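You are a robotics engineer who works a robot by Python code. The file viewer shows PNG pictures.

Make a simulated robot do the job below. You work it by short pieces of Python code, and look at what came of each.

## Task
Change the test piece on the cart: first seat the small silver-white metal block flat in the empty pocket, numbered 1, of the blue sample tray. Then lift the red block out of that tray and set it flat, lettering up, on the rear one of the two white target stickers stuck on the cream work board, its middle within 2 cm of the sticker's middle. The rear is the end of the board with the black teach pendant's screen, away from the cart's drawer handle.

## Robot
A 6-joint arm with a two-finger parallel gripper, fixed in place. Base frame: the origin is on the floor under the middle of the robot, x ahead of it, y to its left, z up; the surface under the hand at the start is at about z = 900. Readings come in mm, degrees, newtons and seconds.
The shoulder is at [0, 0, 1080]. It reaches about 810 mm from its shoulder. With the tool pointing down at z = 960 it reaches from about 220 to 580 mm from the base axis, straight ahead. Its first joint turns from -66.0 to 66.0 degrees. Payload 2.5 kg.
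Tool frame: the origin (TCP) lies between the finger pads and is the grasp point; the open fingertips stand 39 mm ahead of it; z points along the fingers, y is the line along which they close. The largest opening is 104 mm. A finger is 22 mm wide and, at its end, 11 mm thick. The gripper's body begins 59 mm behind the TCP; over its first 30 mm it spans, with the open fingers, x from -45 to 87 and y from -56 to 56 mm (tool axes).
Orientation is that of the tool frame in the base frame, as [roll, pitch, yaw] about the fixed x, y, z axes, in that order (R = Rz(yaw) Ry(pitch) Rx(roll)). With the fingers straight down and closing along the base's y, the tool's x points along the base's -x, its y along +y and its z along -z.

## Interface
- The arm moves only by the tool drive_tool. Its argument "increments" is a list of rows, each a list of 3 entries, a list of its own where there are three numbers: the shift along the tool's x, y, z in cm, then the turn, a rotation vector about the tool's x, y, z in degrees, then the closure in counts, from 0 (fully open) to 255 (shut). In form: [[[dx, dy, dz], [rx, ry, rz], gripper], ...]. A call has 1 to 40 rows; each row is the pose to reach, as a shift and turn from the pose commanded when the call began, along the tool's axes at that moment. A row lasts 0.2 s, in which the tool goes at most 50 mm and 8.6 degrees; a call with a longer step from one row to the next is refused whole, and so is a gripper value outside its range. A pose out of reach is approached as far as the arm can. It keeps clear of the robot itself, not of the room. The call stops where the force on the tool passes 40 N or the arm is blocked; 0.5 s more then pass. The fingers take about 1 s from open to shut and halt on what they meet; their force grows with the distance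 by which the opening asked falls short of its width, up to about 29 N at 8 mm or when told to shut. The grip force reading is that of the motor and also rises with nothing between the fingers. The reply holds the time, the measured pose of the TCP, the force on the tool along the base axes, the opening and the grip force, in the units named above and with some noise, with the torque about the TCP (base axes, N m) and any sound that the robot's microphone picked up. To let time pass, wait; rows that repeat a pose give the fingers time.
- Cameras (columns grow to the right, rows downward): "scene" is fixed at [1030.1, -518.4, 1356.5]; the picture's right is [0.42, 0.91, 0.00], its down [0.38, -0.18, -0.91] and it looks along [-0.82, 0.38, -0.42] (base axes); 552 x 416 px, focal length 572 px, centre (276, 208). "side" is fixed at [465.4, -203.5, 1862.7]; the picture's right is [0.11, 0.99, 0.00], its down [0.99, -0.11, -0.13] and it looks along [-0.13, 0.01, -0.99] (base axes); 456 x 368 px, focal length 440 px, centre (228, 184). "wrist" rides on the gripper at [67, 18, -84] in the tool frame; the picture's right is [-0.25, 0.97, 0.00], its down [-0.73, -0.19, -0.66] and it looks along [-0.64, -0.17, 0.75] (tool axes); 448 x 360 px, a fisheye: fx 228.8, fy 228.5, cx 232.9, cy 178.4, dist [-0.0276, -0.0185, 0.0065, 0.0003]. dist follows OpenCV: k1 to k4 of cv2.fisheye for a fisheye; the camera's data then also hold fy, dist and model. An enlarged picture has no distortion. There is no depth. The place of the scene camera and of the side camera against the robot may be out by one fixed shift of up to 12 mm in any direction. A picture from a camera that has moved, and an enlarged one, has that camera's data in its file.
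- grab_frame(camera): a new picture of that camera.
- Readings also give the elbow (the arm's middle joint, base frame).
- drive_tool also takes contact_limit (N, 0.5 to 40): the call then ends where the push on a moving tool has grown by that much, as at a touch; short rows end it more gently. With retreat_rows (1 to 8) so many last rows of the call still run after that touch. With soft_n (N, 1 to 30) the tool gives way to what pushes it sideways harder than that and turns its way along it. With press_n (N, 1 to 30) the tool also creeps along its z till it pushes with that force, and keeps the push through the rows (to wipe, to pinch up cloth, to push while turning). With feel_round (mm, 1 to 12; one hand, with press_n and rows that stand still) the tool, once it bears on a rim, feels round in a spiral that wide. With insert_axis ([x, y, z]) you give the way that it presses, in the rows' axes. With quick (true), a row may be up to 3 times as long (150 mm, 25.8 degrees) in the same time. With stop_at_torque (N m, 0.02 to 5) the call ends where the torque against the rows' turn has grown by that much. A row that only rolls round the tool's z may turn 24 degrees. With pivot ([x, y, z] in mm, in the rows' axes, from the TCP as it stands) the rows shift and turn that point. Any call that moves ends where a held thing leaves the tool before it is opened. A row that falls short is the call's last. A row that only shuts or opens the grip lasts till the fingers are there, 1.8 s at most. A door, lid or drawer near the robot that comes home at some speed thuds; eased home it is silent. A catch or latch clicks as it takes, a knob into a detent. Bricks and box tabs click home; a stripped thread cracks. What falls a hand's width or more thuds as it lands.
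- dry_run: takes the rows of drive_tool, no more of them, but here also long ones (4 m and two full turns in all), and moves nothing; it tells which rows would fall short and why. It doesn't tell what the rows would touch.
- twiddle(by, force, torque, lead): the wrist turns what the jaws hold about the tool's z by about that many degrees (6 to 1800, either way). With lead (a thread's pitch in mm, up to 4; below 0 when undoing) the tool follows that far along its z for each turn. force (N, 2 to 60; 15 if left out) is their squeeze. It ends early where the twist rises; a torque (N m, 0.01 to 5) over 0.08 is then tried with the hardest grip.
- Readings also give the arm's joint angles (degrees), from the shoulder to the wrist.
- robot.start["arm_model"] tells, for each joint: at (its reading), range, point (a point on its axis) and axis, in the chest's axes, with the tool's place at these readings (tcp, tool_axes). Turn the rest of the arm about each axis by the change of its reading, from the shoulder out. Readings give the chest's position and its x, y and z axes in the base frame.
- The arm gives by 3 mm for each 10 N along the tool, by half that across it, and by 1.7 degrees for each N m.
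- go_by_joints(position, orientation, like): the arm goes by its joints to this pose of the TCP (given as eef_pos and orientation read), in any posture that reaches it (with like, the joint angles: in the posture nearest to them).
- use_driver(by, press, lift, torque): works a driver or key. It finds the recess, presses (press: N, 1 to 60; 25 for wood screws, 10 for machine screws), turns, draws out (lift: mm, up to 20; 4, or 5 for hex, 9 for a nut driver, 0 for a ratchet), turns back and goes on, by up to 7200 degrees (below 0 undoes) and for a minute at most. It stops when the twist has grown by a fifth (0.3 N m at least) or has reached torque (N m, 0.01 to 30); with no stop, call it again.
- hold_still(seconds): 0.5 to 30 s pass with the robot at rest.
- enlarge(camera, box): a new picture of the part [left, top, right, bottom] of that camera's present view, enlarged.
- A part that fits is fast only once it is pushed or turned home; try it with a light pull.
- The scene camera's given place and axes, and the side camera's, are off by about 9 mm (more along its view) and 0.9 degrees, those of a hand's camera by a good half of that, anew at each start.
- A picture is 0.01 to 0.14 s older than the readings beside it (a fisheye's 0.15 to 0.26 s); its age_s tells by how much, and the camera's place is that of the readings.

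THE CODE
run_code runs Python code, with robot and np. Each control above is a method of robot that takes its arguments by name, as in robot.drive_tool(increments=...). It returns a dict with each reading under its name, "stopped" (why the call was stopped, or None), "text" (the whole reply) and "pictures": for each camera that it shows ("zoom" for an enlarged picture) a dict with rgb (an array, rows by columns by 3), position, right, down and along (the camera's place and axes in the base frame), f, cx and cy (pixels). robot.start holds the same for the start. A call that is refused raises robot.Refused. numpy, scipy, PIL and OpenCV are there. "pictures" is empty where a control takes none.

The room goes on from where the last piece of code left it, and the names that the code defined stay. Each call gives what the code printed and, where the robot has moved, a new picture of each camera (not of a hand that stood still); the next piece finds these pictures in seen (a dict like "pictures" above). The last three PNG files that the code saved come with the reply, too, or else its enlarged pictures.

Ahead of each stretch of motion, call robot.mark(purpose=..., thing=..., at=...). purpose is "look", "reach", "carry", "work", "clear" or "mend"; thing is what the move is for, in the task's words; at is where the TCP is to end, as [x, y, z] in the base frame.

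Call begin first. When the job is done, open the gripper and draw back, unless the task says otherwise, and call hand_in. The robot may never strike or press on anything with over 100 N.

Request:
begin()

```text
The code runs in /workdir/runs/start0.
clock: 0.0
eef_pos: [220.3, -278.2, 1164.5]
orientation: [179.9, 0.1, 180.0]
force: [0.1, -0.1, 0.2]
ft_torque: [0.01, 0.0, 0.01]
finger_gap: 104.0
gripper_force: 0.1
joint angles: [51.6, 10.0, 0.0, 91.6, -28.1, 93.8, -79.7]
elbow: [54.0, -66.5, 1401.1]
chest position: [-0.5, -0.7, 1079.5]
chest axes: [[1.0, 0.0002, 0.0], [-0.0002, 1.0, 0.0], [0.0, 0.0, 1.0]]
at 0 s; pictures: scene, wrist, side
```

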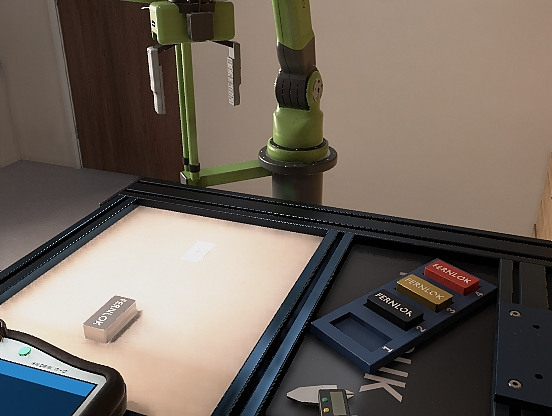

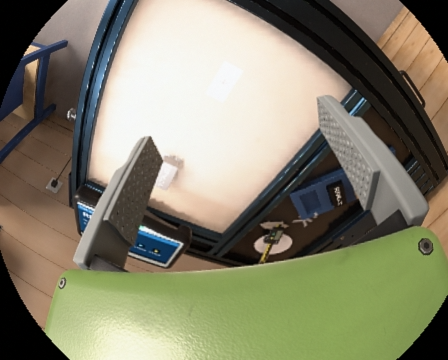

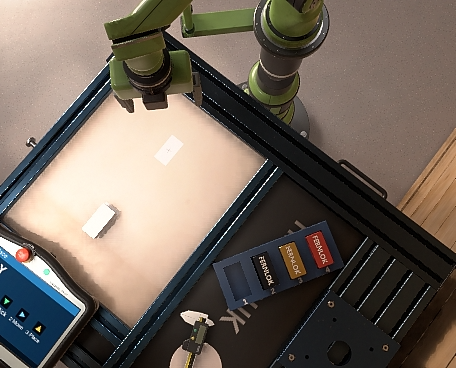

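```python
from PIL import Image
print(robot.start.keys())
print(robot.start['arm_model'])
for k,v in robot.start['pictures'].items():
    print(k,{a:b for a,b in v.items() if a!='rgb'})
Z={}
def zoom(name,cam,box):
    r=robot.enlarge(camera=cam,box=box)
    p=r['pictures']['zoom']; Z[name]=p
    Image.fromarray(p['rgb']).save(name+'.png')
    print(name,p['rgb'].shape,{a:b for a,b in p.items() if a!='rgb'})
    return p
zoom('s_block','side',[65,185,135,255])
zoom('s_tray','side',[205,205,350,325])
zoom('c_block','scene',[65,275,155,355])
```

```text
dict_keys(['stopped', 'text', 'clock', 'eef_pos', 'orientation', 'force', 'ft_torque', 'finger_gap', 'gripper_force', 'joint angles', 'elbow', 'chest position', 'chest axes', 'pictures', 'arm_model'])
{'at': [51.55, 10.02, 0.0, 91.57, -28.1, 93.76, -79.67], 'range': [[-64.0, 64.0], [-84.0, 118.0], [0.0, 0.0], [2.0, 147.0], [-164.0, 164.0], [-164.0, 164.0], [-172.0, 172.0]], 'point': [[0.0, 0.0, -115.0], [0.0, 0.0, 0.0], [10.7, -13.5, 97.5], [52.5, -66.1, 320.2], [108.5, -136.7, 329.6], [220.4, -277.5, 292.8], [220.4, -277.5, 228.8]], 'axis': [[0.0, 0.0, -1.0], [0.7832, 0.6218, 0.0], [0.0, 0.0, 0.0], [0.7832, 0.6218, 0.0], [0.6091, -0.7672, -0.2009], [0.852, 0.1554, -0.5], [0.0002, 0.0, -1.0]], 'slides': [False, False, False, False, False, False, False], 'tcp': [220.4, -277.5, 84.3], 'tool_axes': [[-1.0, -0.0002, -0.0002], [-0.0001, 1.0, 0.0], [0.0002, 0.0, -1.0]]}
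scene {'position': array([1030.1, -518.4, 1356.5]), 'right': array([0.4203, 0.9074, 0.    ]), 'down': array([ 0.3842, -0.178 , -0.9059]), 'along': array([-0.822 ,  0.3808, -0.4235]), 'f': 571.5, 'cx': 276.0, 'cy': 208.0, 'age_s': 0.029}
wrist {'position': array([ 152.6, -259.1, 1247.7]), 'right': array([2.508e-01, 9.681e-01, 5.000e-04]), 'down': array([ 0.7298, -0.1893,  0.657 ]), 'along': array([ 0.636 , -0.1644, -0.7539]), 'f': 228.8, 'cx': 232.9, 'cy': 178.4, 'fy': 228.5, 'dist': array([-0.0276, -0.0185,  0.0065,  0.0003]), 'model': 'fisheye', 'age_s': 0.18}
side {'position': array([ 465.4, -203.5, 1862.7]), 'right': array([0.1122, 0.9937, 0.    ]), 'down': array([ 0.9856, -0.1113, -0.1271]), 'along': array([-0.1263,  0.0143, -0.9919]), 'f': 439.9, 'cx': 228.0, 'cy': 184.0, 'age_s': 0.053}
s_block (368, 456, 3) {'position': array([ 465.4, -203.5, 1862.7]), 'right': array([0.1122, 0.9937, 0.    ]), 'down': array([ 0.9856, -0.1113, -0.1271]), 'along': array([-0.1263,  0.0143, -0.9919]), 'f': 2312.5, 'cx': 900.9, 'cy': -5.3, 'age_s': 0.053}
s_tray (368, 456, 3) {'position': array([ 465.4, -203.5, 1862.7]), 'right': array([0.1122, 0.9937, 0.    ]), 'down': array([ 0.9856, -0.1113, -0.1271]), 'along': array([-0.1263,  0.0143, -0.9919]), 'f': 1348.9, 'cx': 76.2, 'cy': -64.4, 'age_s': 0.053}
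c_block (416, 552, 3) {'position': array([1030.1, -518.4, 1356.5]), 'right': array([0.4203, 0.9074, 0.    ]), 'down': array([ 0.3842, -0.178 , -0.9059]), 'along': array([-0.822 ,  0.3808, -0.4235]), 'f': 2971.7, 'cx': 1139.2, 'cy': -348.4, 'age_s': 0.029}
at 0 s; pictures: s_block.png, s_tray.png, c_block.png
```

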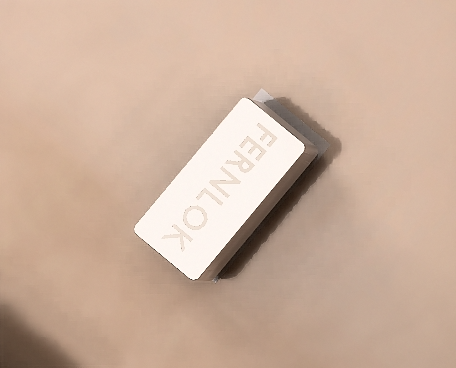

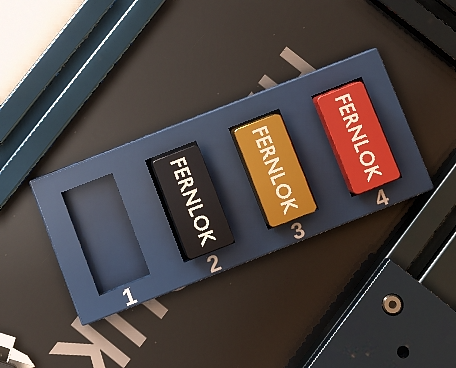

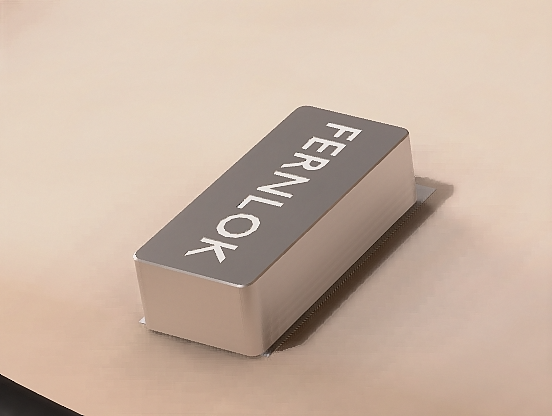

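```python
zoom('c_tray','scene',[300,245,510,385])
zoom('c_pocket','scene',[305,295,415,378])
zoom('s_pocket','side',[208,247,284,315])
```

```text
c_tray (416, 552, 3) {'position': array([1030.1, -518.4, 1356.5]), 'right': array([0.4203, 0.9074, 0.    ]), 'down': array([ 0.3842, -0.178 , -0.9059]), 'along': array([-0.822 ,  0.3808, -0.4235]), 'f': 1502.2, 'cx': -63.1, 'cy': -73.3, 'age_s': 0.029}
c_pocket (416, 552, 3) {'position': array([1030.1, -518.4, 1356.5]), 'right': array([0.4203, 0.9074, 0.    ]), 'down': array([ 0.3842, -0.178 , -0.9059]), 'along': array([-0.822 ,  0.3808, -0.4235]), 'f': 2864.3, 'cx': -145.0, 'cy': -436.0, 'age_s': 0.029}
s_pocket (368, 456, 3) {'position': array([ 465.4, -203.5, 1862.7]), 'right': array([0.1122, 0.9937, 0.    ]), 'down': array([ 0.9856, -0.1113, -0.1271]), 'along': array([-0.1263,  0.0143, -0.9919]), 'f': 2380.5, 'cx': 130.6, 'cy': -340.9, 'age_s': 0.053}
at 0 s; pictures: c_tray.png, c_pocket.png, s_pocket.png
```

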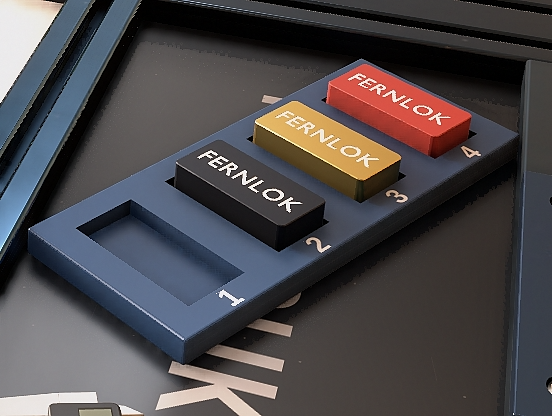

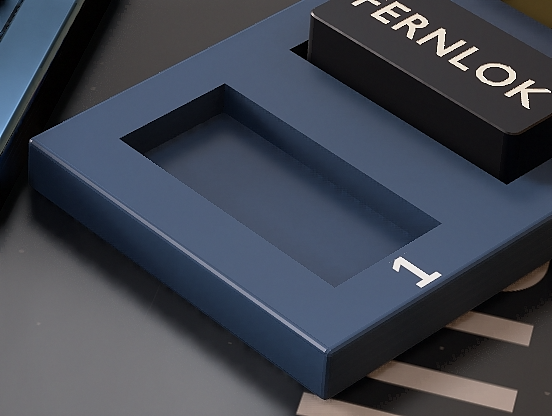

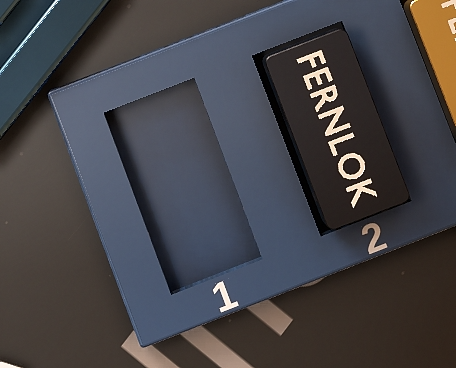

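```python
zoom('c_red','scene',[405,245,505,320])
zoom('s_red','side',[280,215,356,283])
zoom('s_stick','side',[132,120,208,182])
```

```text
c_red (416, 552, 3) {'position': array([1030.1, -518.4, 1356.5]), 'right': array([0.4203, 0.9074, 0.    ]), 'down': array([ 0.3842, -0.178 , -0.9059]), 'along': array([-0.822 ,  0.3808, -0.4235]), 'f': 3154.5, 'cx': -712.1, 'cy': -203.2, 'age_s': 0.029}
s_red (368, 456, 3) {'position': array([ 465.4, -203.5, 1862.7]), 'right': array([0.1122, 0.9937, 0.    ]), 'down': array([ 0.9856, -0.1113, -0.1271]), 'along': array([-0.1263,  0.0143, -0.9919]), 'f': 2380.5, 'cx': -259.1, 'cy': -167.8, 'age_s': 0.053}
s_stick (368, 456, 3) {'position': array([ 465.4, -203.5, 1862.7]), 'right': array([0.1122, 0.9937, 0.    ]), 'down': array([ 0.9856, -0.1113, -0.1271]), 'along': array([-0.1263,  0.0143, -0.9919]), 'f': 2610.9, 'cx': 572.3, 'cy': 379.9, 'age_s': 0.053}
at 0 s; pictures: c_red.png, s_red.png, s_stick.png
```

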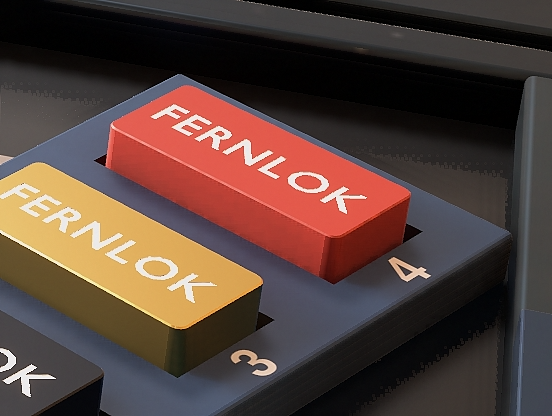

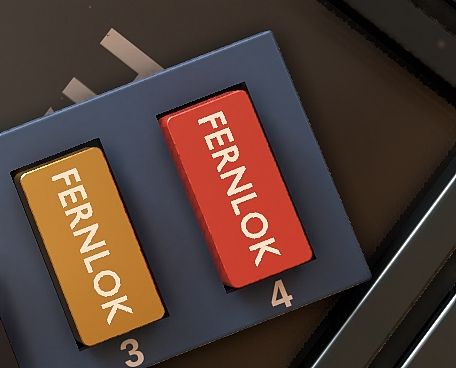

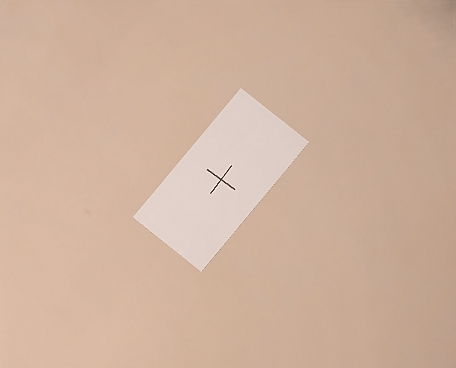

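```python
import cv2
np.set_printoptions(precision=2,suppress=True)
def ray(p,uv):
    u,v=uv
    if p.get('model')=='fisheye':
        K=np.array([[p['f'],0,p['cx']],[0,p['fy'],p['cy']],[0,0,1]])
        x,y=cv2.fisheye.undistortPoints(np.array([[[u,v]]],float),K,np.array(p['dist']))[0,0]
    else:
        x=(u-p['cx'])/p['f'];y=(v-p['cy'])/p.get('fy',p['f'])
    d=x*np.array(p['right'])+y*np.array(p['down'])+np.array(p['along'])
    return np.array(p['position'],float),d/np.linalg.norm(d)
def tri(*obs):
    A=np.zeros((3,3));b=np.zeros(3);rs=[]
    for p,uv in obs:
        o,d=ray(p,uv);M=np.eye(3)-np.outer(d,d);A+=M;b+=M@o;rs.append((o,M))
    x=np.linalg.solve(A,b)
    return x,[round(np.linalg.norm(M@(x-o)),1) for o,M in rs]
def onz(p,uv,z):
    o,d=ray(p,uv);return o+d*(z-o[2])/d[2]
pairs={'pk':('s_pocket','c_pocket',[((104.5,112.5),(120,138)),((194,78),(224,84)),((261,257),(442,223)),((171,293),(334,288))]),
'tray':('s_pocket','c_pocket',[((49,92),(30,139)),((143,347),(328,353))]),
'tray2':('s_red','c_red',[((271,31),(179,74)),((372,279),(512,233))]),
'red':('s_red','c_red',[((164,116),(108,123)),((244,87),(187,82)),((314,259),(414,192)),((233,291),(332,240))]),
'blk':('s_block','c_block',[((245,95),(300,103)),((308,146),(412,129)),((196,282),(248,289)),((132,231),(131,257))])}
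T={}
for k,(a,b,L) in pairs.items():
    T[k]=np.array([tri((Z[a],u),(Z[b],v))[0] for u,v in L])
    for u,v in L: print(k,*tri((Z[a],u),(Z[b],v)))
    print(' mean',T[k].mean(0),[ (round(np.linalg.norm(T[k][i]-T[k][i-1]),1), round(np.degrees(np.arctan2(*(T[k][i]-T[k][i-1])[[1,0]])),1)) for i in range(len(L))])
zoom('c_hand','scene',[130,20,260,120])
zoom('s_hand','side',[100,40,215,125])
zoom('w0','wrist',[120,45,290,215])
```

```text
pk [ 523.37 -215.93  924.27] [np.float64(4.7), np.float64(4.7)]
pk [ 514.23 -180.    923.86] [np.float64(4.6), np.float64(4.6)]
pk [ 584.79 -162.45  923.87] [np.float64(4.4), np.float64(4.4)]
pk [ 594.05 -198.69  923.78] [np.float64(4.1), np.float64(4.1)]
 mean [ 554.11 -189.27  923.95] [(np.float64(72.8), np.float64(-166.3)), (np.float64(37.1), np.float64(104.3)), (np.float64(72.7), np.float64(14.0)), (np.float64(37.4), np.float64(-75.7))]
tray [ 513.25 -236.22  923.56] [np.float64(4.9), np.float64(4.9)]
tray [ 612.63 -212.04  923.86] [np.float64(3.6), np.float64(3.6)]
 mean [ 562.94 -224.13  923.71] [(np.float64(102.3), np.float64(-166.3)), (np.float64(102.3), np.float64(13.7))]
tray2 [450.58  12.84 922.45] [np.float64(5.0), np.float64(5.0)]
tray2 [549.84  37.31 922.77] [np.float64(4.0), np.float64(4.0)]
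 mean [500.21  25.07 922.61] [(np.float64(102.2), np.float64(-166.1)), (np.float64(102.2), np.float64(13.9))]
red [478.85 -35.39 934.53] [np.float64(5.3), np.float64(5.3)]
red [471.17  -3.31 934.77] [np.float64(5.1), np.float64(5.1)]
red [538.79  13.29 934.87] [np.float64(4.0), np.float64(4.0)]
red [547.02 -19.55 934.68] [np.float64(3.7), np.float64(3.7)]
 mean [508.96 -11.24 934.71] [(np.float64(70.0), np.float64(-166.9)), (np.float64(33.0), np.float64(103.5)), (np.float64(69.6), np.float64(13.8)), (np.float64(33.9), np.float64(-75.9))]
blk [ 360.   -450.65  933.43] [np.float64(6.7), np.float64(6.7)]
blk [ 383.4  -427.26  933.18] [np.float64(6.6), np.float64(6.6)]
blk [ 432.2  -475.91  932.98] [np.float64(6.6), np.float64(6.6)]
blk [ 409.16 -499.12  933.9 ] [np.float64(6.9), np.float64(6.9)]
 mean [ 396.19 -463.23  933.37] [(np.float64(69.0), np.float64(135.4)), (np.float64(33.1), np.float64(45.0)), (np.float64(68.9), np.float64(-44.9)), (np.float64(32.7), np.float64(-134.8))]
c_hand (416, 552, 3) {'position': array([1030.1, -518.4, 1356.5]), 'right': array([0.42, 0.91, 0.  ]), 'down': array([ 0.38, -0.18, -0.91]), 'along': array([-0.82,  0.38, -0.42]), 'f': 2377.3, 'cx': 613.0, 'cy': 782.1, 'age_s': 0.029}
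s_hand (368, 456, 3) {'position': array([ 465.4, -203.5, 1862.7]), 'right': array([0.11, 0.99, 0.  ]), 'down': array([ 0.99, -0.11, -0.13]), 'along': array([-0.13,  0.01, -0.99]), 'f': 1744.2, 'cx': 507.5, 'cy': 586.5, 'age_s': 0.053}
w0 (448, 448, 3) {'position': array([ 152.6, -259.1, 1247.7]), 'right': array([0.25, 0.97, 0.  ]), 'down': array([ 0.73, -0.19,  0.66]), 'along': array([ 0.64, -0.16, -0.75]), 'f': 478.4, 'cx': 306.4, 'cy': 362.6, 'age_s': 0.18}
at 0 s; pictures: c_hand.png, s_hand.png, w0.png
```

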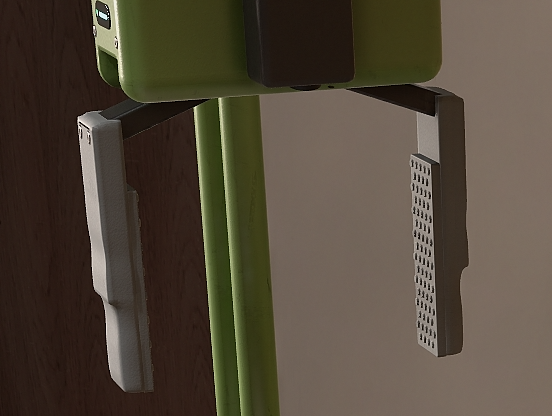

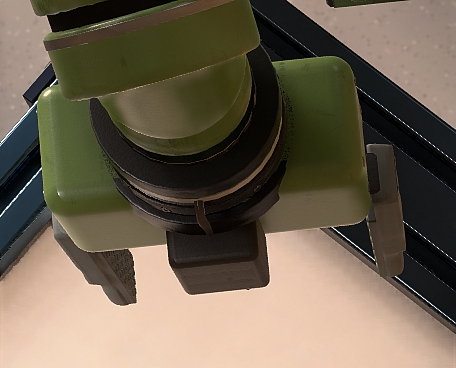

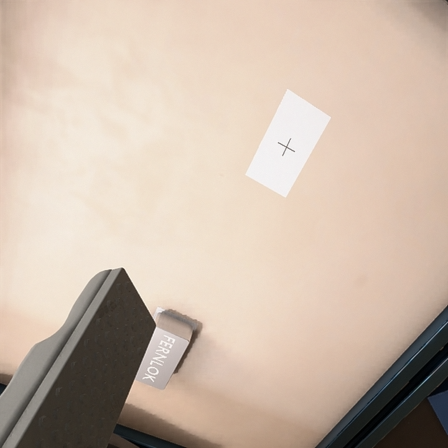

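```python
from scipy.spatial.transform import Rotation as Rot
def Rm(rpy): return Rot.from_euler('xyz',rpy,degrees=True).as_matrix()
def Rdown(a): return Rm([180,0,180+a])
cur_p=np.array(robot.start['eef_pos'],float);cur_R=Rm(robot.start['orientation'])
def row(p,R,g,p0=None,R0=None):
    p0=cur_p if p0 is None else p0;R0=cur_R if R0 is None else R0
    return [list(map(float,R0.T@(np.array(p)-p0)/10)),list(map(float,Rot.from_matrix(R0.T@R).as_rotvec(degrees=True))),int(g)]
for p,a in [([396,-463,1040],-45),([396,-463,965],-45),([554,-189,1030],14),([554,-189,965],14),([509,-11,965],14)]:
    r=robot.dry_run(increments=[row(p,Rdown(a),0)])
    print(p,a,r['text'])
zoom('w0t','wrist',[270,150,370,250])
zoom('c_stick','scene',[165,225,235,278])
zoom('c_cal','scene',[275,360,365,416])
```

```text
[396, -463, 1040] -45 would fall short: row 1 (row 1: the arm is stretched; short by 36.0 mm and 5.0 degrees; no clear posture reaches the last pose from here; it does with the tool turned by [-21.0, -21.0, 0.0] degrees about the base axes)
[396, -463, 965] -45 would fall short: row 1 (row 1: the arm is stretched; short by 19.0 mm and 2.0 degrees; no clear posture reaches the last pose from here; it does with the tool turned by [0.0, -30.0, 0.0] degrees about the base axes)
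[554, -189, 1030] 14 would fall short: row 1 (row 1: the arm is stretched; short by 3.0 mm and 0.0 degrees; no clear posture reaches the last pose from here; it does with the tool turned by [-8.0, -13.0, 0.0] degrees about the base axes)
[554, -189, 965] 14 every row is in reach
[509, -11, 965] 14 every row is in reach
w0t (448, 448, 3) {'position': array([ 152.6, -259.1, 1247.7]), 'right': array([0.25, 0.97, 0.  ]), 'down': array([ 0.73, -0.19,  0.66]), 'along': array([ 0.64, -0.16, -0.75]), 'f': 795.0, 'cx': -130.9, 'cy': 130.0, 'age_s': 0.18}
c_stick (416, 552, 3) {'position': array([1030.1, -518.4, 1356.5]), 'right': array([0.42, 0.91, 0.  ]), 'down': array([ 0.38, -0.18, -0.91]), 'along': array([-0.82,  0.38, -0.42]), 'f': 4485.5, 'cx': 872.5, 'cy': -133.4, 'age_s': 0.029}
c_cal (416, 552, 3) {'position': array([1030.1, -518.4, 1356.5]), 'right': array([0.42, 0.91, 0.  ]), 'down': array([ 0.38, -0.18, -0.91]), 'along': array([-0.82,  0.38, -0.42]), 'f': 3505.0, 'cx': 6.1, 'cy': -859.7, 'age_s': 0.029}
at 0 s; pictures: scene, wrist, side, w0t.png, c_stick.png, c_cal.png
```

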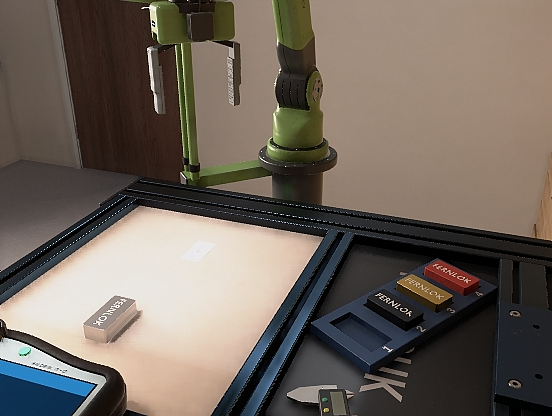

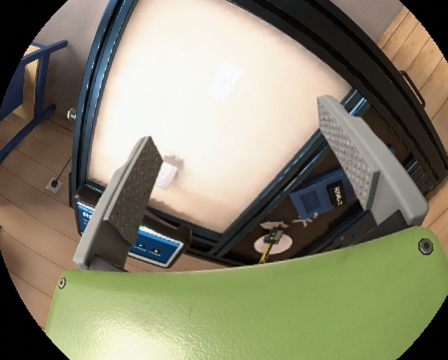

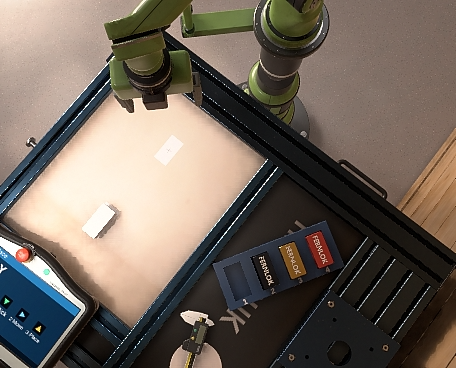

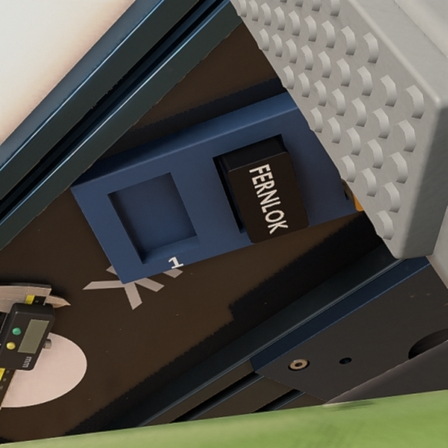

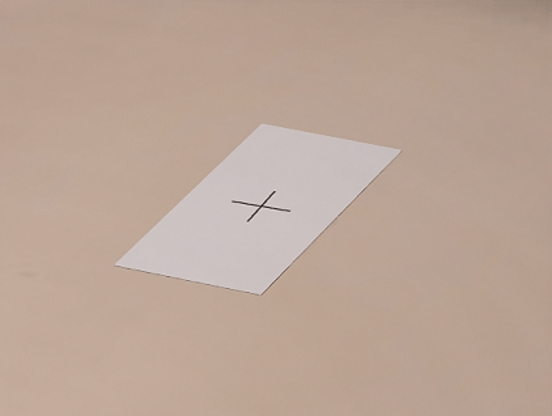

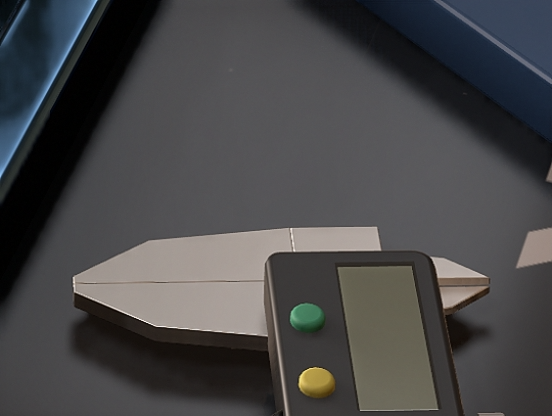

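```python
def show(name,box=None,s=2,pts=None,out=None,gamma=1):
    p=Z[name]; im=p['rgb']
    if gamma!=1: im=(255*(im/255.)**gamma).astype(np.uint8)
    if box is None: box=[0,0,im.shape[1],im.shape[0]]
    l,t,r,b=box
    c=cv2.resize(np.ascontiguousarray(im[t:b,l:r]),None,fx=s,fy=s,interpolation=cv2.INTER_CUBIC)
    if pts is not None:
        for u,v in pts:
            cv2.drawMarker(c,(int(round((u-l+.5)*s-.5)),int(round((v-t+.5)*s-.5))),(0,255,0),cv2.MARKER_CROSS,9,1)
    Image.fromarray(c).save((out or name+'_x')+'.png')
def zq(name,cam,box):
    r=robot.enlarge(camera=cam,box=box);Z[name]=r['pictures']['zoom'];return Z[name]
zq('c_f','scene',[145,60,250,125]);show('c_f',gamma=.6)
zq('s_f','side',[115,70,210,125]);show('s_f',gamma=.6)
zq('w_f','wrist',[115,50,365,250]);show('w_f',gamma=.8)
```

```text
at 0 s; pictures: c_f_x.png, s_f_x.png, w_f_x.png
```

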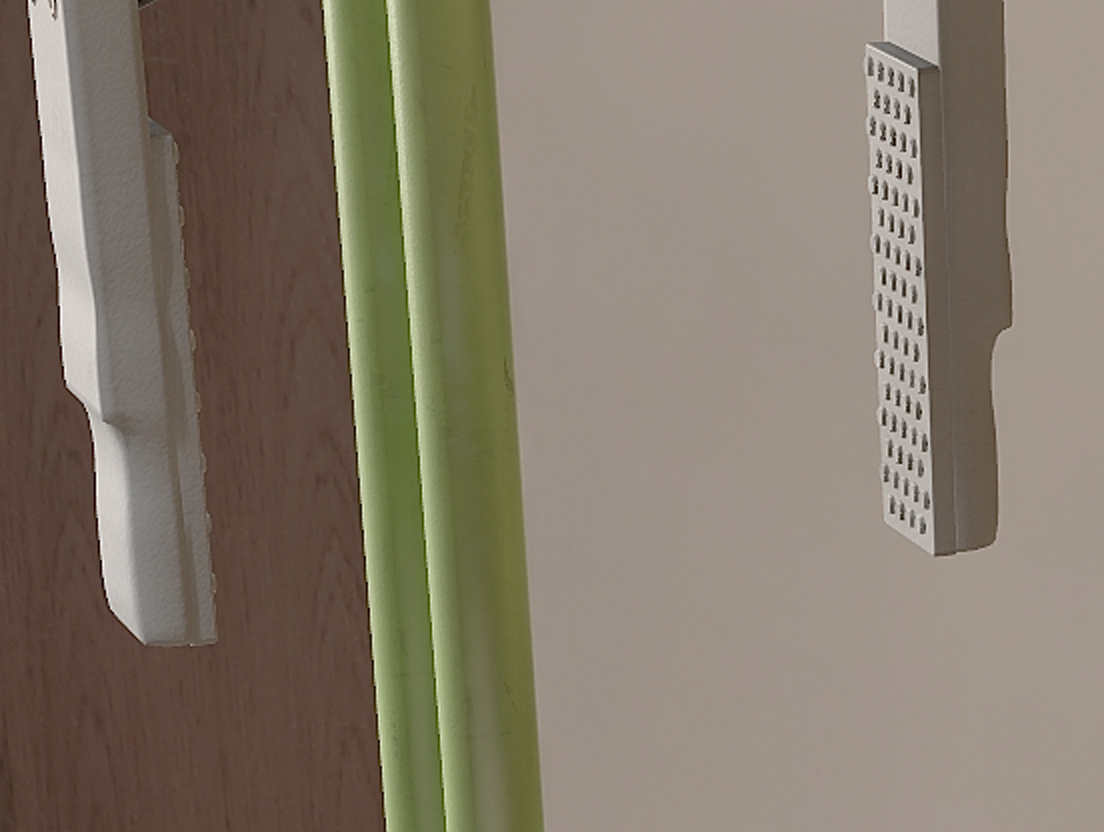

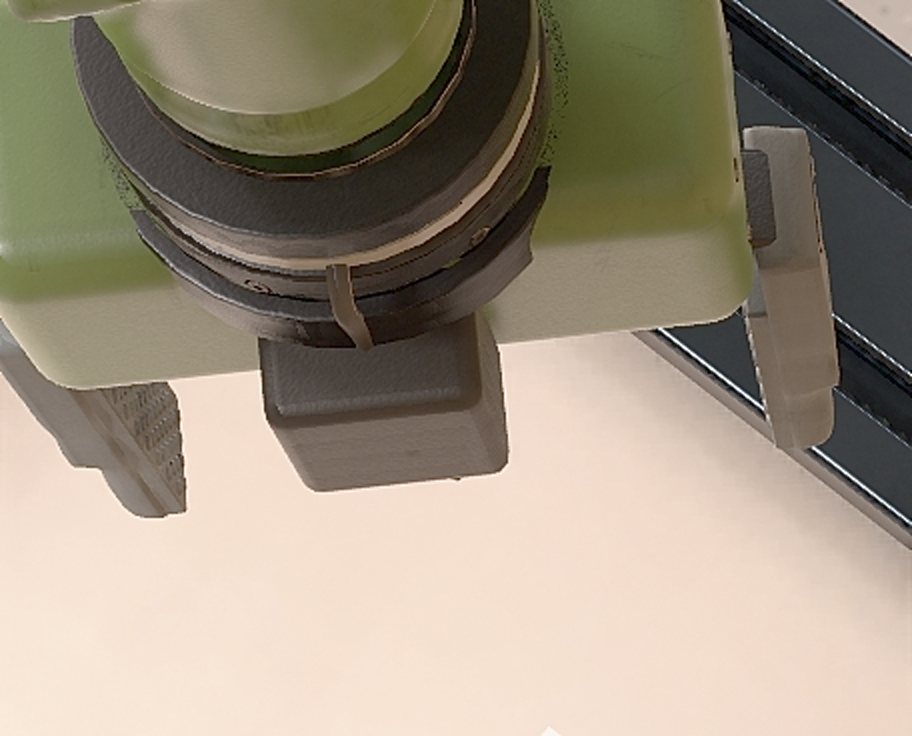

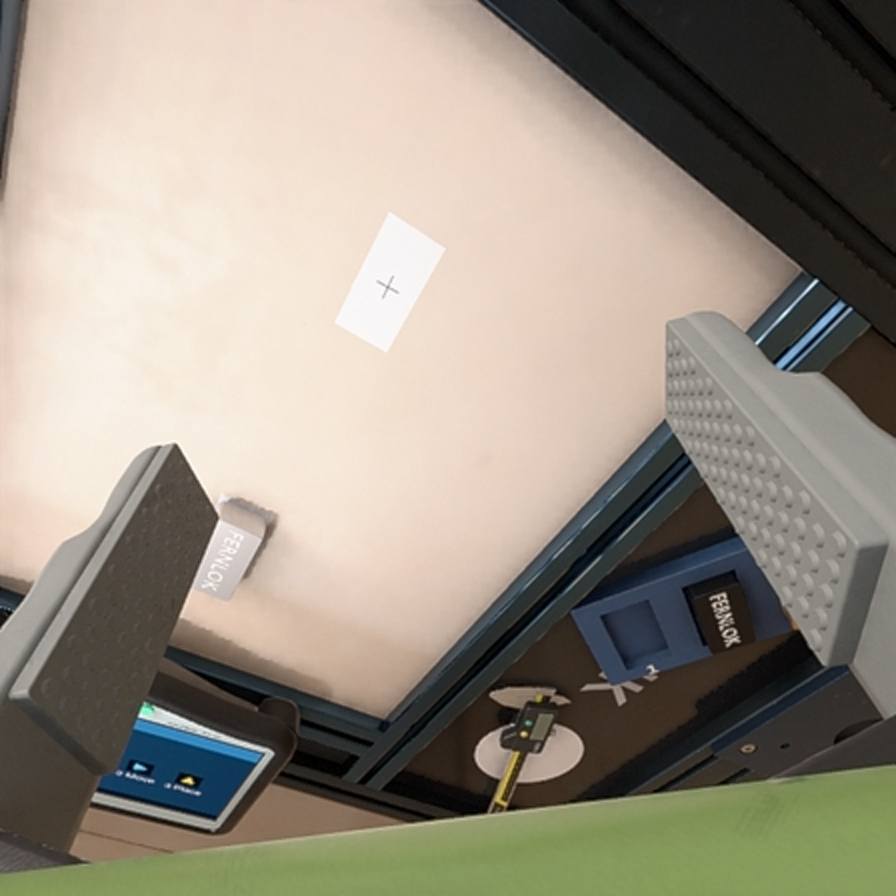

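```python
from scipy.optimize import least_squares
POSE={}  # tool pose for each picture
for n in Z: POSE[n]=(cur_p.copy(),Rm([180,0,180]))
def camof(n): return {'c':'scene','s':'side','w':'wrist'}[n[0]]
h=lambda u,v:(u/2-.25,v/2-.25)
TOOLOBS=[ # name, (sx,sy,top), uv, gap
('c_f',(-1,1,0),h(934,555)),('c_f',(1,1,0),h(885,521)),('c_f',(-1,1,1),h(918,67)),('c_f',(1,1,1),h(866,44)),('c_f',(-1,-1,0),h(216,643)),('c_f',(-1,-1,1),h(171,135)),
('s_f',(-1,-1,0),h(186,511)),('s_f',(-1,1,0),h(778,447)),
('w_f',(1,-1,0),h(175,443)),('w_f',(-1,-1,0),h(219,516)),('w_f',(1,1,0),h(667,321)),('w_f',(-1,1,0),h(666,420)),('w_f',(1,1,1),h(857,548)),('w_f',(-1,1,1),h(828,667)),('w_f',(1,-1,1),h(26,697)),('w_f',(-1,-1,1),h(102,772))]
OBS={}
for k,(a,b,L) in pairs.items():
    for i,(u,v) in enumerate(L): OBS[f'{k}{i}']=[(a,u),(b,v)]
for i,uv in enumerate([(107,193),(170,173),(199,237),(142,263)]): OBS[f'pk{i}'].append(('w0t',uv))
OBS['tray0'].append(('w0t',(71,187)));OBS['tray1'].append(('w0t',(123,283)))
for i,(a,b,c) in enumerate([((241,88),(262,124),(288,89)),((309,142),(402,150),(331,117)),((202,271),(262,295),(286,197)),((133,217),(114,265),(246,175)),((221,179.5),(261,206),(286.5,147))]):
    OBS[f'st{i}']=[('s_stick',a),('c_stick',b),('w0',c)]
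OBS['blk1'].append(('w0',(191,339)));OBS['blk2'].append(('w0',(164,390)))
def corr(n,cal):
    p=dict(Z[n]);c=cal[camof(n)]
    A=np.array([p['right'],p['down'],p['along']]).T
    p['position']=np.array(p['position'])+A@c[:3]
    A=A@Rot.from_rotvec(c[3:],degrees=True).as_matrix()
    p['right'],p['down'],p['along']=A.T
    return p
def proj(p,X):
    d=np.array(X)-p['position'];z=d@p['along']
    return np.stack([p['cx']+p['f']*(d@p['right'])/z,p['cy']+p['f']*(d@p['down'])/z],-1)
LEVEL=[['pk0','pk1','pk2','pk3','tray0','tray1','tray20','tray21'],['st0','st1','st2','st3','st4'],['blk0','blk1','blk2','blk3'],['red0','red1','red2','red3']]
def BA():
    global CAL,PT
    names=list(OBS)
    x0=np.r_[np.zeros(21),11,52,39,-36,np.concatenate([tri(*[(Z[n],uv) for n,uv in OBS[k]])[0] for k in names])]
    def un(x): return {'scene':x[:6],'side':x[6:12],'wrist':x[12:18]},x[18:21],x[21:25],dict(zip(names,x[25:].reshape(-1,3)))
    def res(x,v=False):
        cal,sh,g,P=un(x);r=[];C={n:corr(n,cal) for n in Z}
        for c,n in(('scene','c_f'),('side','s_f')):
            r+=list((C[n]['position']-Z[n]['position']-sh)/6)+list(cal[c][3:]/.55)
        r+=list(sh/6)+list(cal['wrist'][:3]/3)+list(cal['wrist'][3:]/.33)+list((g-[11,52,39,-36])/[.5,.5,.5,10])
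        def e(n,X,uv,l):
            p=C[n];d=(proj(p,X)-uv);mm=np.linalg.norm(X-p['position'])/p['f']
            if v and np.linalg.norm(d*mm)>.7: print(l,n,d,d*mm)
            return list(d/np.hypot(1.0,.25/mm))
        for n,(sx,sy,t),uv in TOOLOBS:
            p0,R0=POSE[n];r+=e(n,p0+R0@np.array([sx*g[0],sy*g[1],g[3] if t else g[2]]),uv,(sx,sy,t))
        for k in names:
            for n,uv in OBS[k]: r+=e(n,P[k],uv,k)
        for L in LEVEL:
            z=np.array([P[k][2] for k in L]);r+=list((z-z.mean())/.3)
        return np.array(r)
    s=least_squares(res,x0,loss='soft_l1');res(s.x,True)
    CAL,sh,g,PT=un(s.x);print(CAL,sh,g,s.cost)
    sd=np.sqrt(np.diag(np.linalg.inv(s.jac.T@s.jac)));SD=un(sd)[3]
    for k in ['pk','red','blk','st']:
        Q=np.array([PT[f'{k}{i}'] for i in range(4)])
        print(k,Q.mean(0),SD[k+'0'],[(float(round(np.linalg.norm(Q[i]-Q[i-1]),1)),float(round(np.degrees(np.arctan2(*(Q[i]-Q[i-1])[[1,0]])),1))) for i in range(4)])
BA()
```

```text
(-1, 1, 0) w_f [ 0.27 -1.68] [ 0.13 -0.8 ]
(-1, -1, 1) w_f [4.52 0.78] [1.68 0.29]
pk1 w0t [-0.43 -1.54] [-0.27 -0.96]
pk2 w0t [1.71 7.  ] [1.18 4.83]
red0 s_red [1.84 1.26] [0.73 0.5 ]
blk1 w0 [-0.97  0.95] [-0.87  0.85]
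{'scene': array([ 1.94,  0.92, -0.54, -0.27, -0.53, -0.03]), 'side': array([2.77, 1.26, 9.32, 0.18, 0.27, 0.1 ]), 'wrist': array([-0.75,  2.7 ,  2.91,  0.05, -0.53, -0.1 ])} [ 0.66  1.38 -2.72] [ 10.43  52.79  38.96 -30.23] 27.375194360969715
pk [ 549.65 -185.89  914.19] [2.42 1.17 1.95] [(73.2, -166.1), (37.1, 104.0), (72.8, 14.3), (37.6, -75.3)]
red [504.59  -7.74 926.32] [2.26 2.27 1.9 ] [(70.0, -166.9), (33.1, 103.7), (69.8, 14.0), (34.1, -75.9)]
blk [ 391.42 -462.58  922.64] [1.39 1.48 1.8 ] [(69.3, 135.4), (33.5, 45.4), (69.5, -44.7), (33.3, -135.0)]
st [ 252.69 -302.9   901.96] [0.78 0.5  1.9 ] [(62.7, 134.8), (32.7, 44.9), (62.4, -45.1), (32.9, -134.6)]
at 0 s; pictures: none, as the robot has not moved
```

```python
OBS['pk2']=OBS['pk2'][:2]
def Rl(a,lean): return Rdown(a)@Rot.from_euler('y',-lean,degrees=True).as_matrix()
print(Rl(-45,10)[:,2])
for lean in (4,7,10,13):
    for tip,a in [([391.4,-462.6,914],-45),([391.4,-462.6,945],-45),([391.4,-462.6,975],-45),([550,-186,980],14),([550,-186,916],14)]:
        R=Rl(a,lean);p=np.array(tip)-45*R[:,2]
        r=robot.dry_run(increments=[row(p,R,0)])
        print(lean,tip,r['text'][:100])
```

```text
[ 0.12 -0.12 -0.98]
4 [391.4, -462.6, 914] every row is in reach
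4 [391.4, -462.6, 945] every row is in reach
4 [391.4, -462.6, 975] would fall short: row 1 (row 1: the arm is stretched; short by 3.0 mm and 0.0 degrees; no clear post
4 [550, -186, 980] every row is in reach
4 [550, -186, 916] every row is in reach
7 [391.4, -462.6, 914] every row is in reach
7 [391.4, -462.6, 945] every row is in reach
7 [391.4, -462.6, 975] every row is in reach
7 [550, -186, 980] every row is in reach
7 [550, -186, 916] every row is in reach
10 [391.4, -462.6, 914] every row is in reach
10 [391.4, -462.6, 945] every row is in reach
10 [391.4, -462.6, 975] every row is in reach
10 [550, -186, 980] every row is in reach
10 [550, -186, 916] every row is in reach
13 [391.4, -462.6, 914] every row is in reach
13 [391.4, -462.6, 945] every row is in reach
13 [391.4, -462.6, 975] every row is in reach
13 [550, -186, 980] every row is in reach
13 [550, -186, 916] every row is in reach
at 0 s; pictures: scene, wrist, side
```

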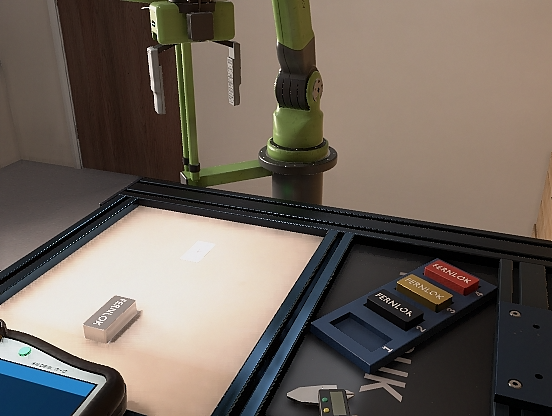

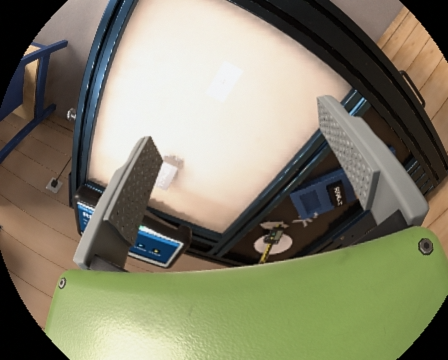

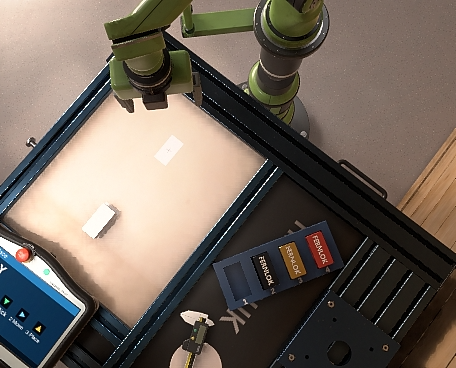

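```python
from scipy.spatial.transform import Slerp
from scipy.special import comb
cur_R=Rm([180,0,180]);cur_g=0
def ease(s): return .5-.5*np.cos(np.pi*s)
def plan(ctrl,R,g,n,rs=(0,1),gs=(0,1)):
    P=np.array([cur_p]+[np.array(c,float) for c in ctrl]);k=len(P)-1
    t=np.linspace(0,1,400);B=sum(comb(k,i)*(t**i*(1-t)**(k-i))[:,None]*P[i] for i in range(k+1))
    L=np.r_[0,np.cumsum(np.linalg.norm(np.diff(B,axis=0),axis=1))];L=L/L[-1] if L[-1]>1e-6 else t
    sl=Slerp([0,1],Rot.from_matrix([cur_R,R]));out=[]
    for i in range(1,n+1):
        s=ease(i/n);p=np.array([np.interp(s,L,B[:,j]) for j in range(3)])
        f=lambda w:float(np.clip((s-w[0])/(w[1]-w[0]),0,1))
        out.append((p,sl(f(rs)).as_matrix(),round(cur_g+(g-cur_g)*f(gs))))
    return out
def run(path,check=True,**kw):
    global cur_p,cur_R,cur_g,last
    rows=[row(*w) for w in path]
    if check:
        t=robot.dry_run(increments=rows)['text']
        if 'every row' not in t: print('NOT RUN',t);return None
    last=robot.drive_tool(increments=rows,**kw);print(last['text'])
    cur_p,cur_R,cur_g=path[-1]
    if last['stopped']: cur_p=np.array(last['eef_pos'],float);cur_R=Rm(last['orientation'])
    print('cmd',cur_p,Rot.from_matrix(cur_R).as_euler('xyz',degrees=True))
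    return last
def zq(name,cam,box):
    r=robot.enlarge(camera=cam,box=[int(b) for b in box]);Z[name]=r['pictures']['zoom']
    POSE[name]=(np.array(last['eef_pos'],float),Rm(last['orientation']));return Z[name]
Rg=Rl(-44.8,5);tip=np.array([391.4,-462.6,914])
ph=tip-92*Rg[:,2];print(ph)
robot.mark(purpose='reach',thing='silver-white metal block',at=list(map(float,tip-39*Rg[:,2])))
run(plan([ph+[-35,35,70],ph],Rg,115,13))
```

```text
[ 385.71 -456.95 1005.65]
clock: 3.0
eef_pos: [386.1, -454.2, 1005.5]
orientation: [179.9, 5.1, 135.3]
force: [0.3, -0.4, -0.6]
ft_torque: [0.0, 0.02, 0.03]
finger_gap: 57.1
gripper_force: 0.2
joint angles: [49.9, 63.1, 0.0, 30.9, -28.9, 97.1, -34.7]
elbow: [197.5, -234.9, 1203.7]
joints allow a turn about the tool's z of: [200.0, -130.0]
chest position: [-0.5, -0.7, 1079.5]
chest axes: [[1.0, 0.0, 0.0], [0.0, 1.0, 0.0], [0.0, 0.0, 1.0]]
cmd [ 385.71 -456.95 1005.65] [180.    5.  135.2]
at 3 s; pictures: scene, wrist, side
```

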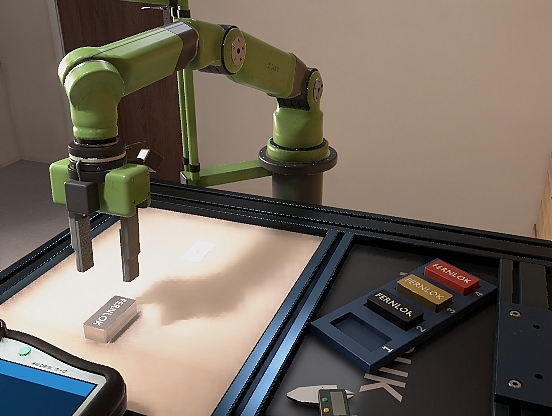

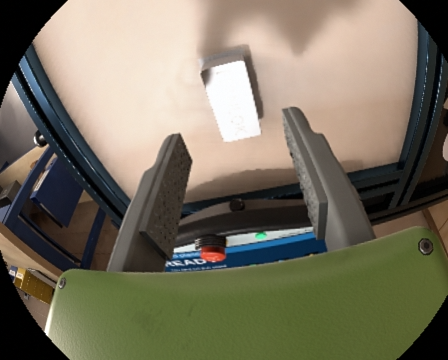

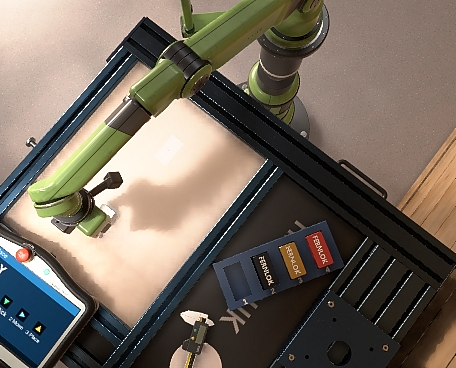

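```python
zq('c_f1','scene',[60,230,160,305]);show('c_f1',gamma=.7)
zq('w_f1','wrist',[160,40,320,190]);show('w_f1',gamma=1)
print({a:b for a,b in Z['w_f1'].items() if a!='rgb'})
for n in ['w_f','w_f1']:
    p0,R0=POSE[n];print(R0.T@(Z[n]['position']-p0),np.round(R0.T@np.array([Z[n]['right'],Z[n]['down'],Z[n]['along']]).T*1000))
print(robot.grab_frame(camera='wrist')['text'])
```

```text
{'position': array([ 344.6, -389.4, 1082.2]), 'right': array([0.86, 0.51, 0.03]), 'down': array([ 0.34, -0.61,  0.72]), 'along': array([ 0.38, -0.61, -0.69]), 'f': 518.3, 'cx': 201.4, 'cy': 406.0, 'age_s': 0.189}
[ 67.7  19.1 -83.2] [[-251. -730. -636.]
 [ 968. -189. -164.]
 [  -0. -657.  754.]]
[ 67.96  17.01 -83.04] [[-255. -729. -635.]
 [ 967. -194. -166.]
 [  -2. -657.  754.]]
taken
at 3 s; pictures: c_f1_x.png, w_f1_x.png
```

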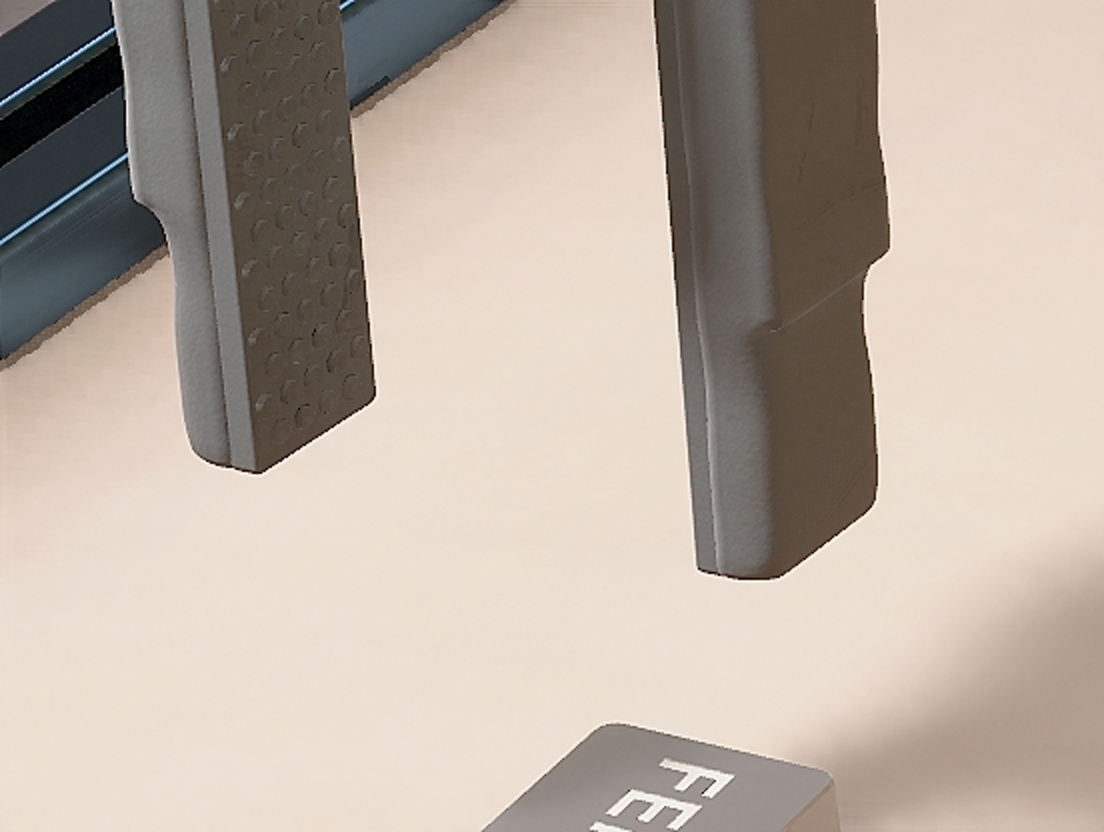

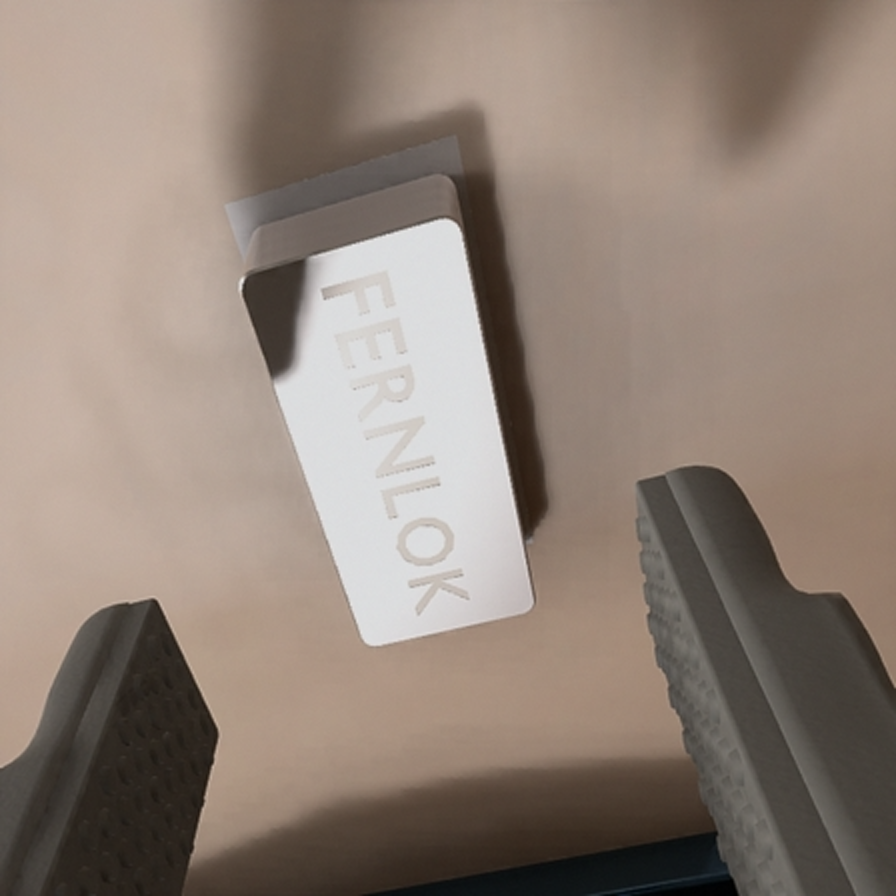

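```python
def axes(p):
    A=np.array([p['right'],p['down'],p['along']]).T;U,_,V=np.linalg.svd(A);return U@V
R00=Rm([180,0,180]);MP=R00.T@(Z['w_f']['position']-np.array([220.4,-277.5,1164.3]));MA=R00.T@axes(Z['w_f'])
def toolpose(p):
    R=axes(p)@MA.T;return p['position']-R@MP,R
for n in ['c_f','s_f','w_f']: POSE[n]=toolpose(Z['w_f'])
for n in ['c_f1','w_f1']: POSE[n]=toolpose(Z['w_f1'])
print(POSE['w_f1'][0],Rot.from_matrix(POSE['w_f1'][1]).as_euler('xyz',degrees=True))
for i in range(3):
    r=robot.grab_frame(camera='wrist');print(toolpose(r['pictures']['wrist'])[0],[k for k in r])
for i,uv in enumerate([h(236,275),h(458,212),h(537,611),h(366,650)]): OBS[f'blk{i}'].append(('w_f1',uv))
OBS['tA']=[('c_f1',h(376,399)),('w_f1',h(155,598))]
OBS['tB']=[('c_f1',h(257,473)),('w_f1',h(218,735))]
BA()
p0,R0=POSE['w_f1']
for k in ['tA','tB']: print(k,R0.T@(PT[k]-p0))
def ontool(n,uv,ax,val):
    p0,R0=POSE[n];o,d=ray(corr(n,CAL),uv);o=R0.T@(o-p0);d=R0.T@d;return o+d*(val-o[ax])/d[ax]
print(ontool('c_f1',h(697,569),0,-10.5),ontool('w_f1',h(637,481),0,10.5))
```

```text
[ 384.89 -455.15 1005.1 ] [179.77   5.11 135.05]
[ 384.89 -455.15 1005.1 ] ['stopped', 'text', 'taken', 'pictures']
[ 384.89 -455.15 1005.1 ] ['stopped', 'text', 'taken', 'pictures']
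[ 384.89 -455.15 1005.1 ] ['stopped', 'text', 'taken', 'pictures']
(-1, 1, 0) w_f [ 0.21 -1.64] [ 0.1  -0.78]
(-1, -1, 1) w_f [4.25 0.67] [1.58 0.25]
pk1 w0t [-0.32 -1.27] [-0.2  -0.79]
red0 s_red [1.87 1.2 ] [0.74 0.48]
blk1 w0 [-1.05  0.92] [-0.94  0.82]
blk2 w0 [-0.5  -0.63] [-0.5  -0.63]
{'scene': array([ 2.74,  2.86, -3.66, -0.2 , -0.51, -0.  ]), 'side': array([3.32, 3.85, 6.4 , 0.33, 0.32, 0.14]), 'wrist': array([ 0.04,  2.94,  2.42,  0.2 , -0.56, -0.1 ])} [ 2.91  1.16 -2.41] [ 10.43  53.02  38.99 -30.54] 23.396647212079547
pk [ 550.69 -184.74  912.49] [0.94 0.66 1.21] [(73.6, -166.1), (37.3, 103.9), (73.4, 14.4), (38.0, -75.7)]
red [505.57  -5.85 924.81] [1.15 1.24 1.21] [(70.3, -167.0), (33.2, 103.7), (70.1, 13.9), (34.3, -75.9)]
blk [ 391.43 -462.65  921.  ] [0.43 0.48 1.09] [(69.6, 135.0), (33.4, 44.9), (69.6, -44.9), (33.5, -135.0)]
st [ 252.25 -302.16  900.56] [0.7  0.44 0.98] [(63.0, 134.8), (32.9, 44.9), (62.7, -45.1), (33.0, -134.6)]
tA [ 10.42 -29.54  30.47]
tB [-11.03 -29.6   30.13]
[-10.5   28.89  30.56] [10.5  29.86 30.58]
at 3 s; pictures: none, as the robot has not moved
```

```python
cw=corr('w_f1',CAL)
S=np.array([onz(cw,uv,900.5) for uv in [h(224,205),h(457,135),h(533,541)]]);print(S,(S[0]+S[2])/2)
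ztip=lambda gap:39-(104-gap)/2*np.tan(np.radians(20))
cnt=lambda gap:round(255*(1-gap/104))
cur_p=(POSE['w_f1'][0]+cur_p+[.1,.7,-.2])/2
Rg=Rl(-45,5);pg=np.array([391.4,-462.65,912.3])-ztip(33)*Rg[:,2]
robot.mark(purpose='reach',thing='silver-white metal block',at=list(map(float,pg)))
path=plan([pg+[0,0,25],pg],Rg,cnt(48),7)+[(pg,Rg,cnt(36)),(pg,Rg,cnt(20)),(pg,Rg,cnt(20))]
run(path)
zq('c_g1','scene',[65,275,155,355]);show('c_g1',gamma=.8)
zq('w_g1','wrist',[160,50,320,200]);show('w_g1')
print(toolpose(Z['w_g1'])[0])
```

```text
[[ 350.37 -448.27  900.5 ]
 [ 376.98 -422.01  900.5 ]
 [ 427.26 -472.99  900.5 ]] [ 388.82 -460.63  900.5 ]
clock: 5.8
eef_pos: [389.5, -461.9, 937.7]
orientation: [179.8, 4.9, 135.2]
force: [0.0, 0.5, -0.1]
mean force: [-0.08, 0.11, -0.03]
ft_torque: [-0.01, 0.02, 0.0]
finger_gap: 34.1
gripper_force: 29.5
joint angles: [50.0, 68.4, 0.0, 33.9, -24.6, 86.6, -30.6]
elbow: [202.1, -242.2, 1175.1]
joints allow a turn about the tool's z of: [200.0, -140.0]
chest position: [-0.5, -0.7, 1079.5]
chest axes: [[1.0, 0.0, 0.0], [0.0, 1.0, 0.0], [0.0, 0.0, 1.0]]
cmd [ 389.79 -461.04  938.28] [180.   5. 135.]
[ 389.43 -462.17  937.2 ]
at 6 s; pictures: scene, wrist, side, c_g1_x.png, w_g1_x.png
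```

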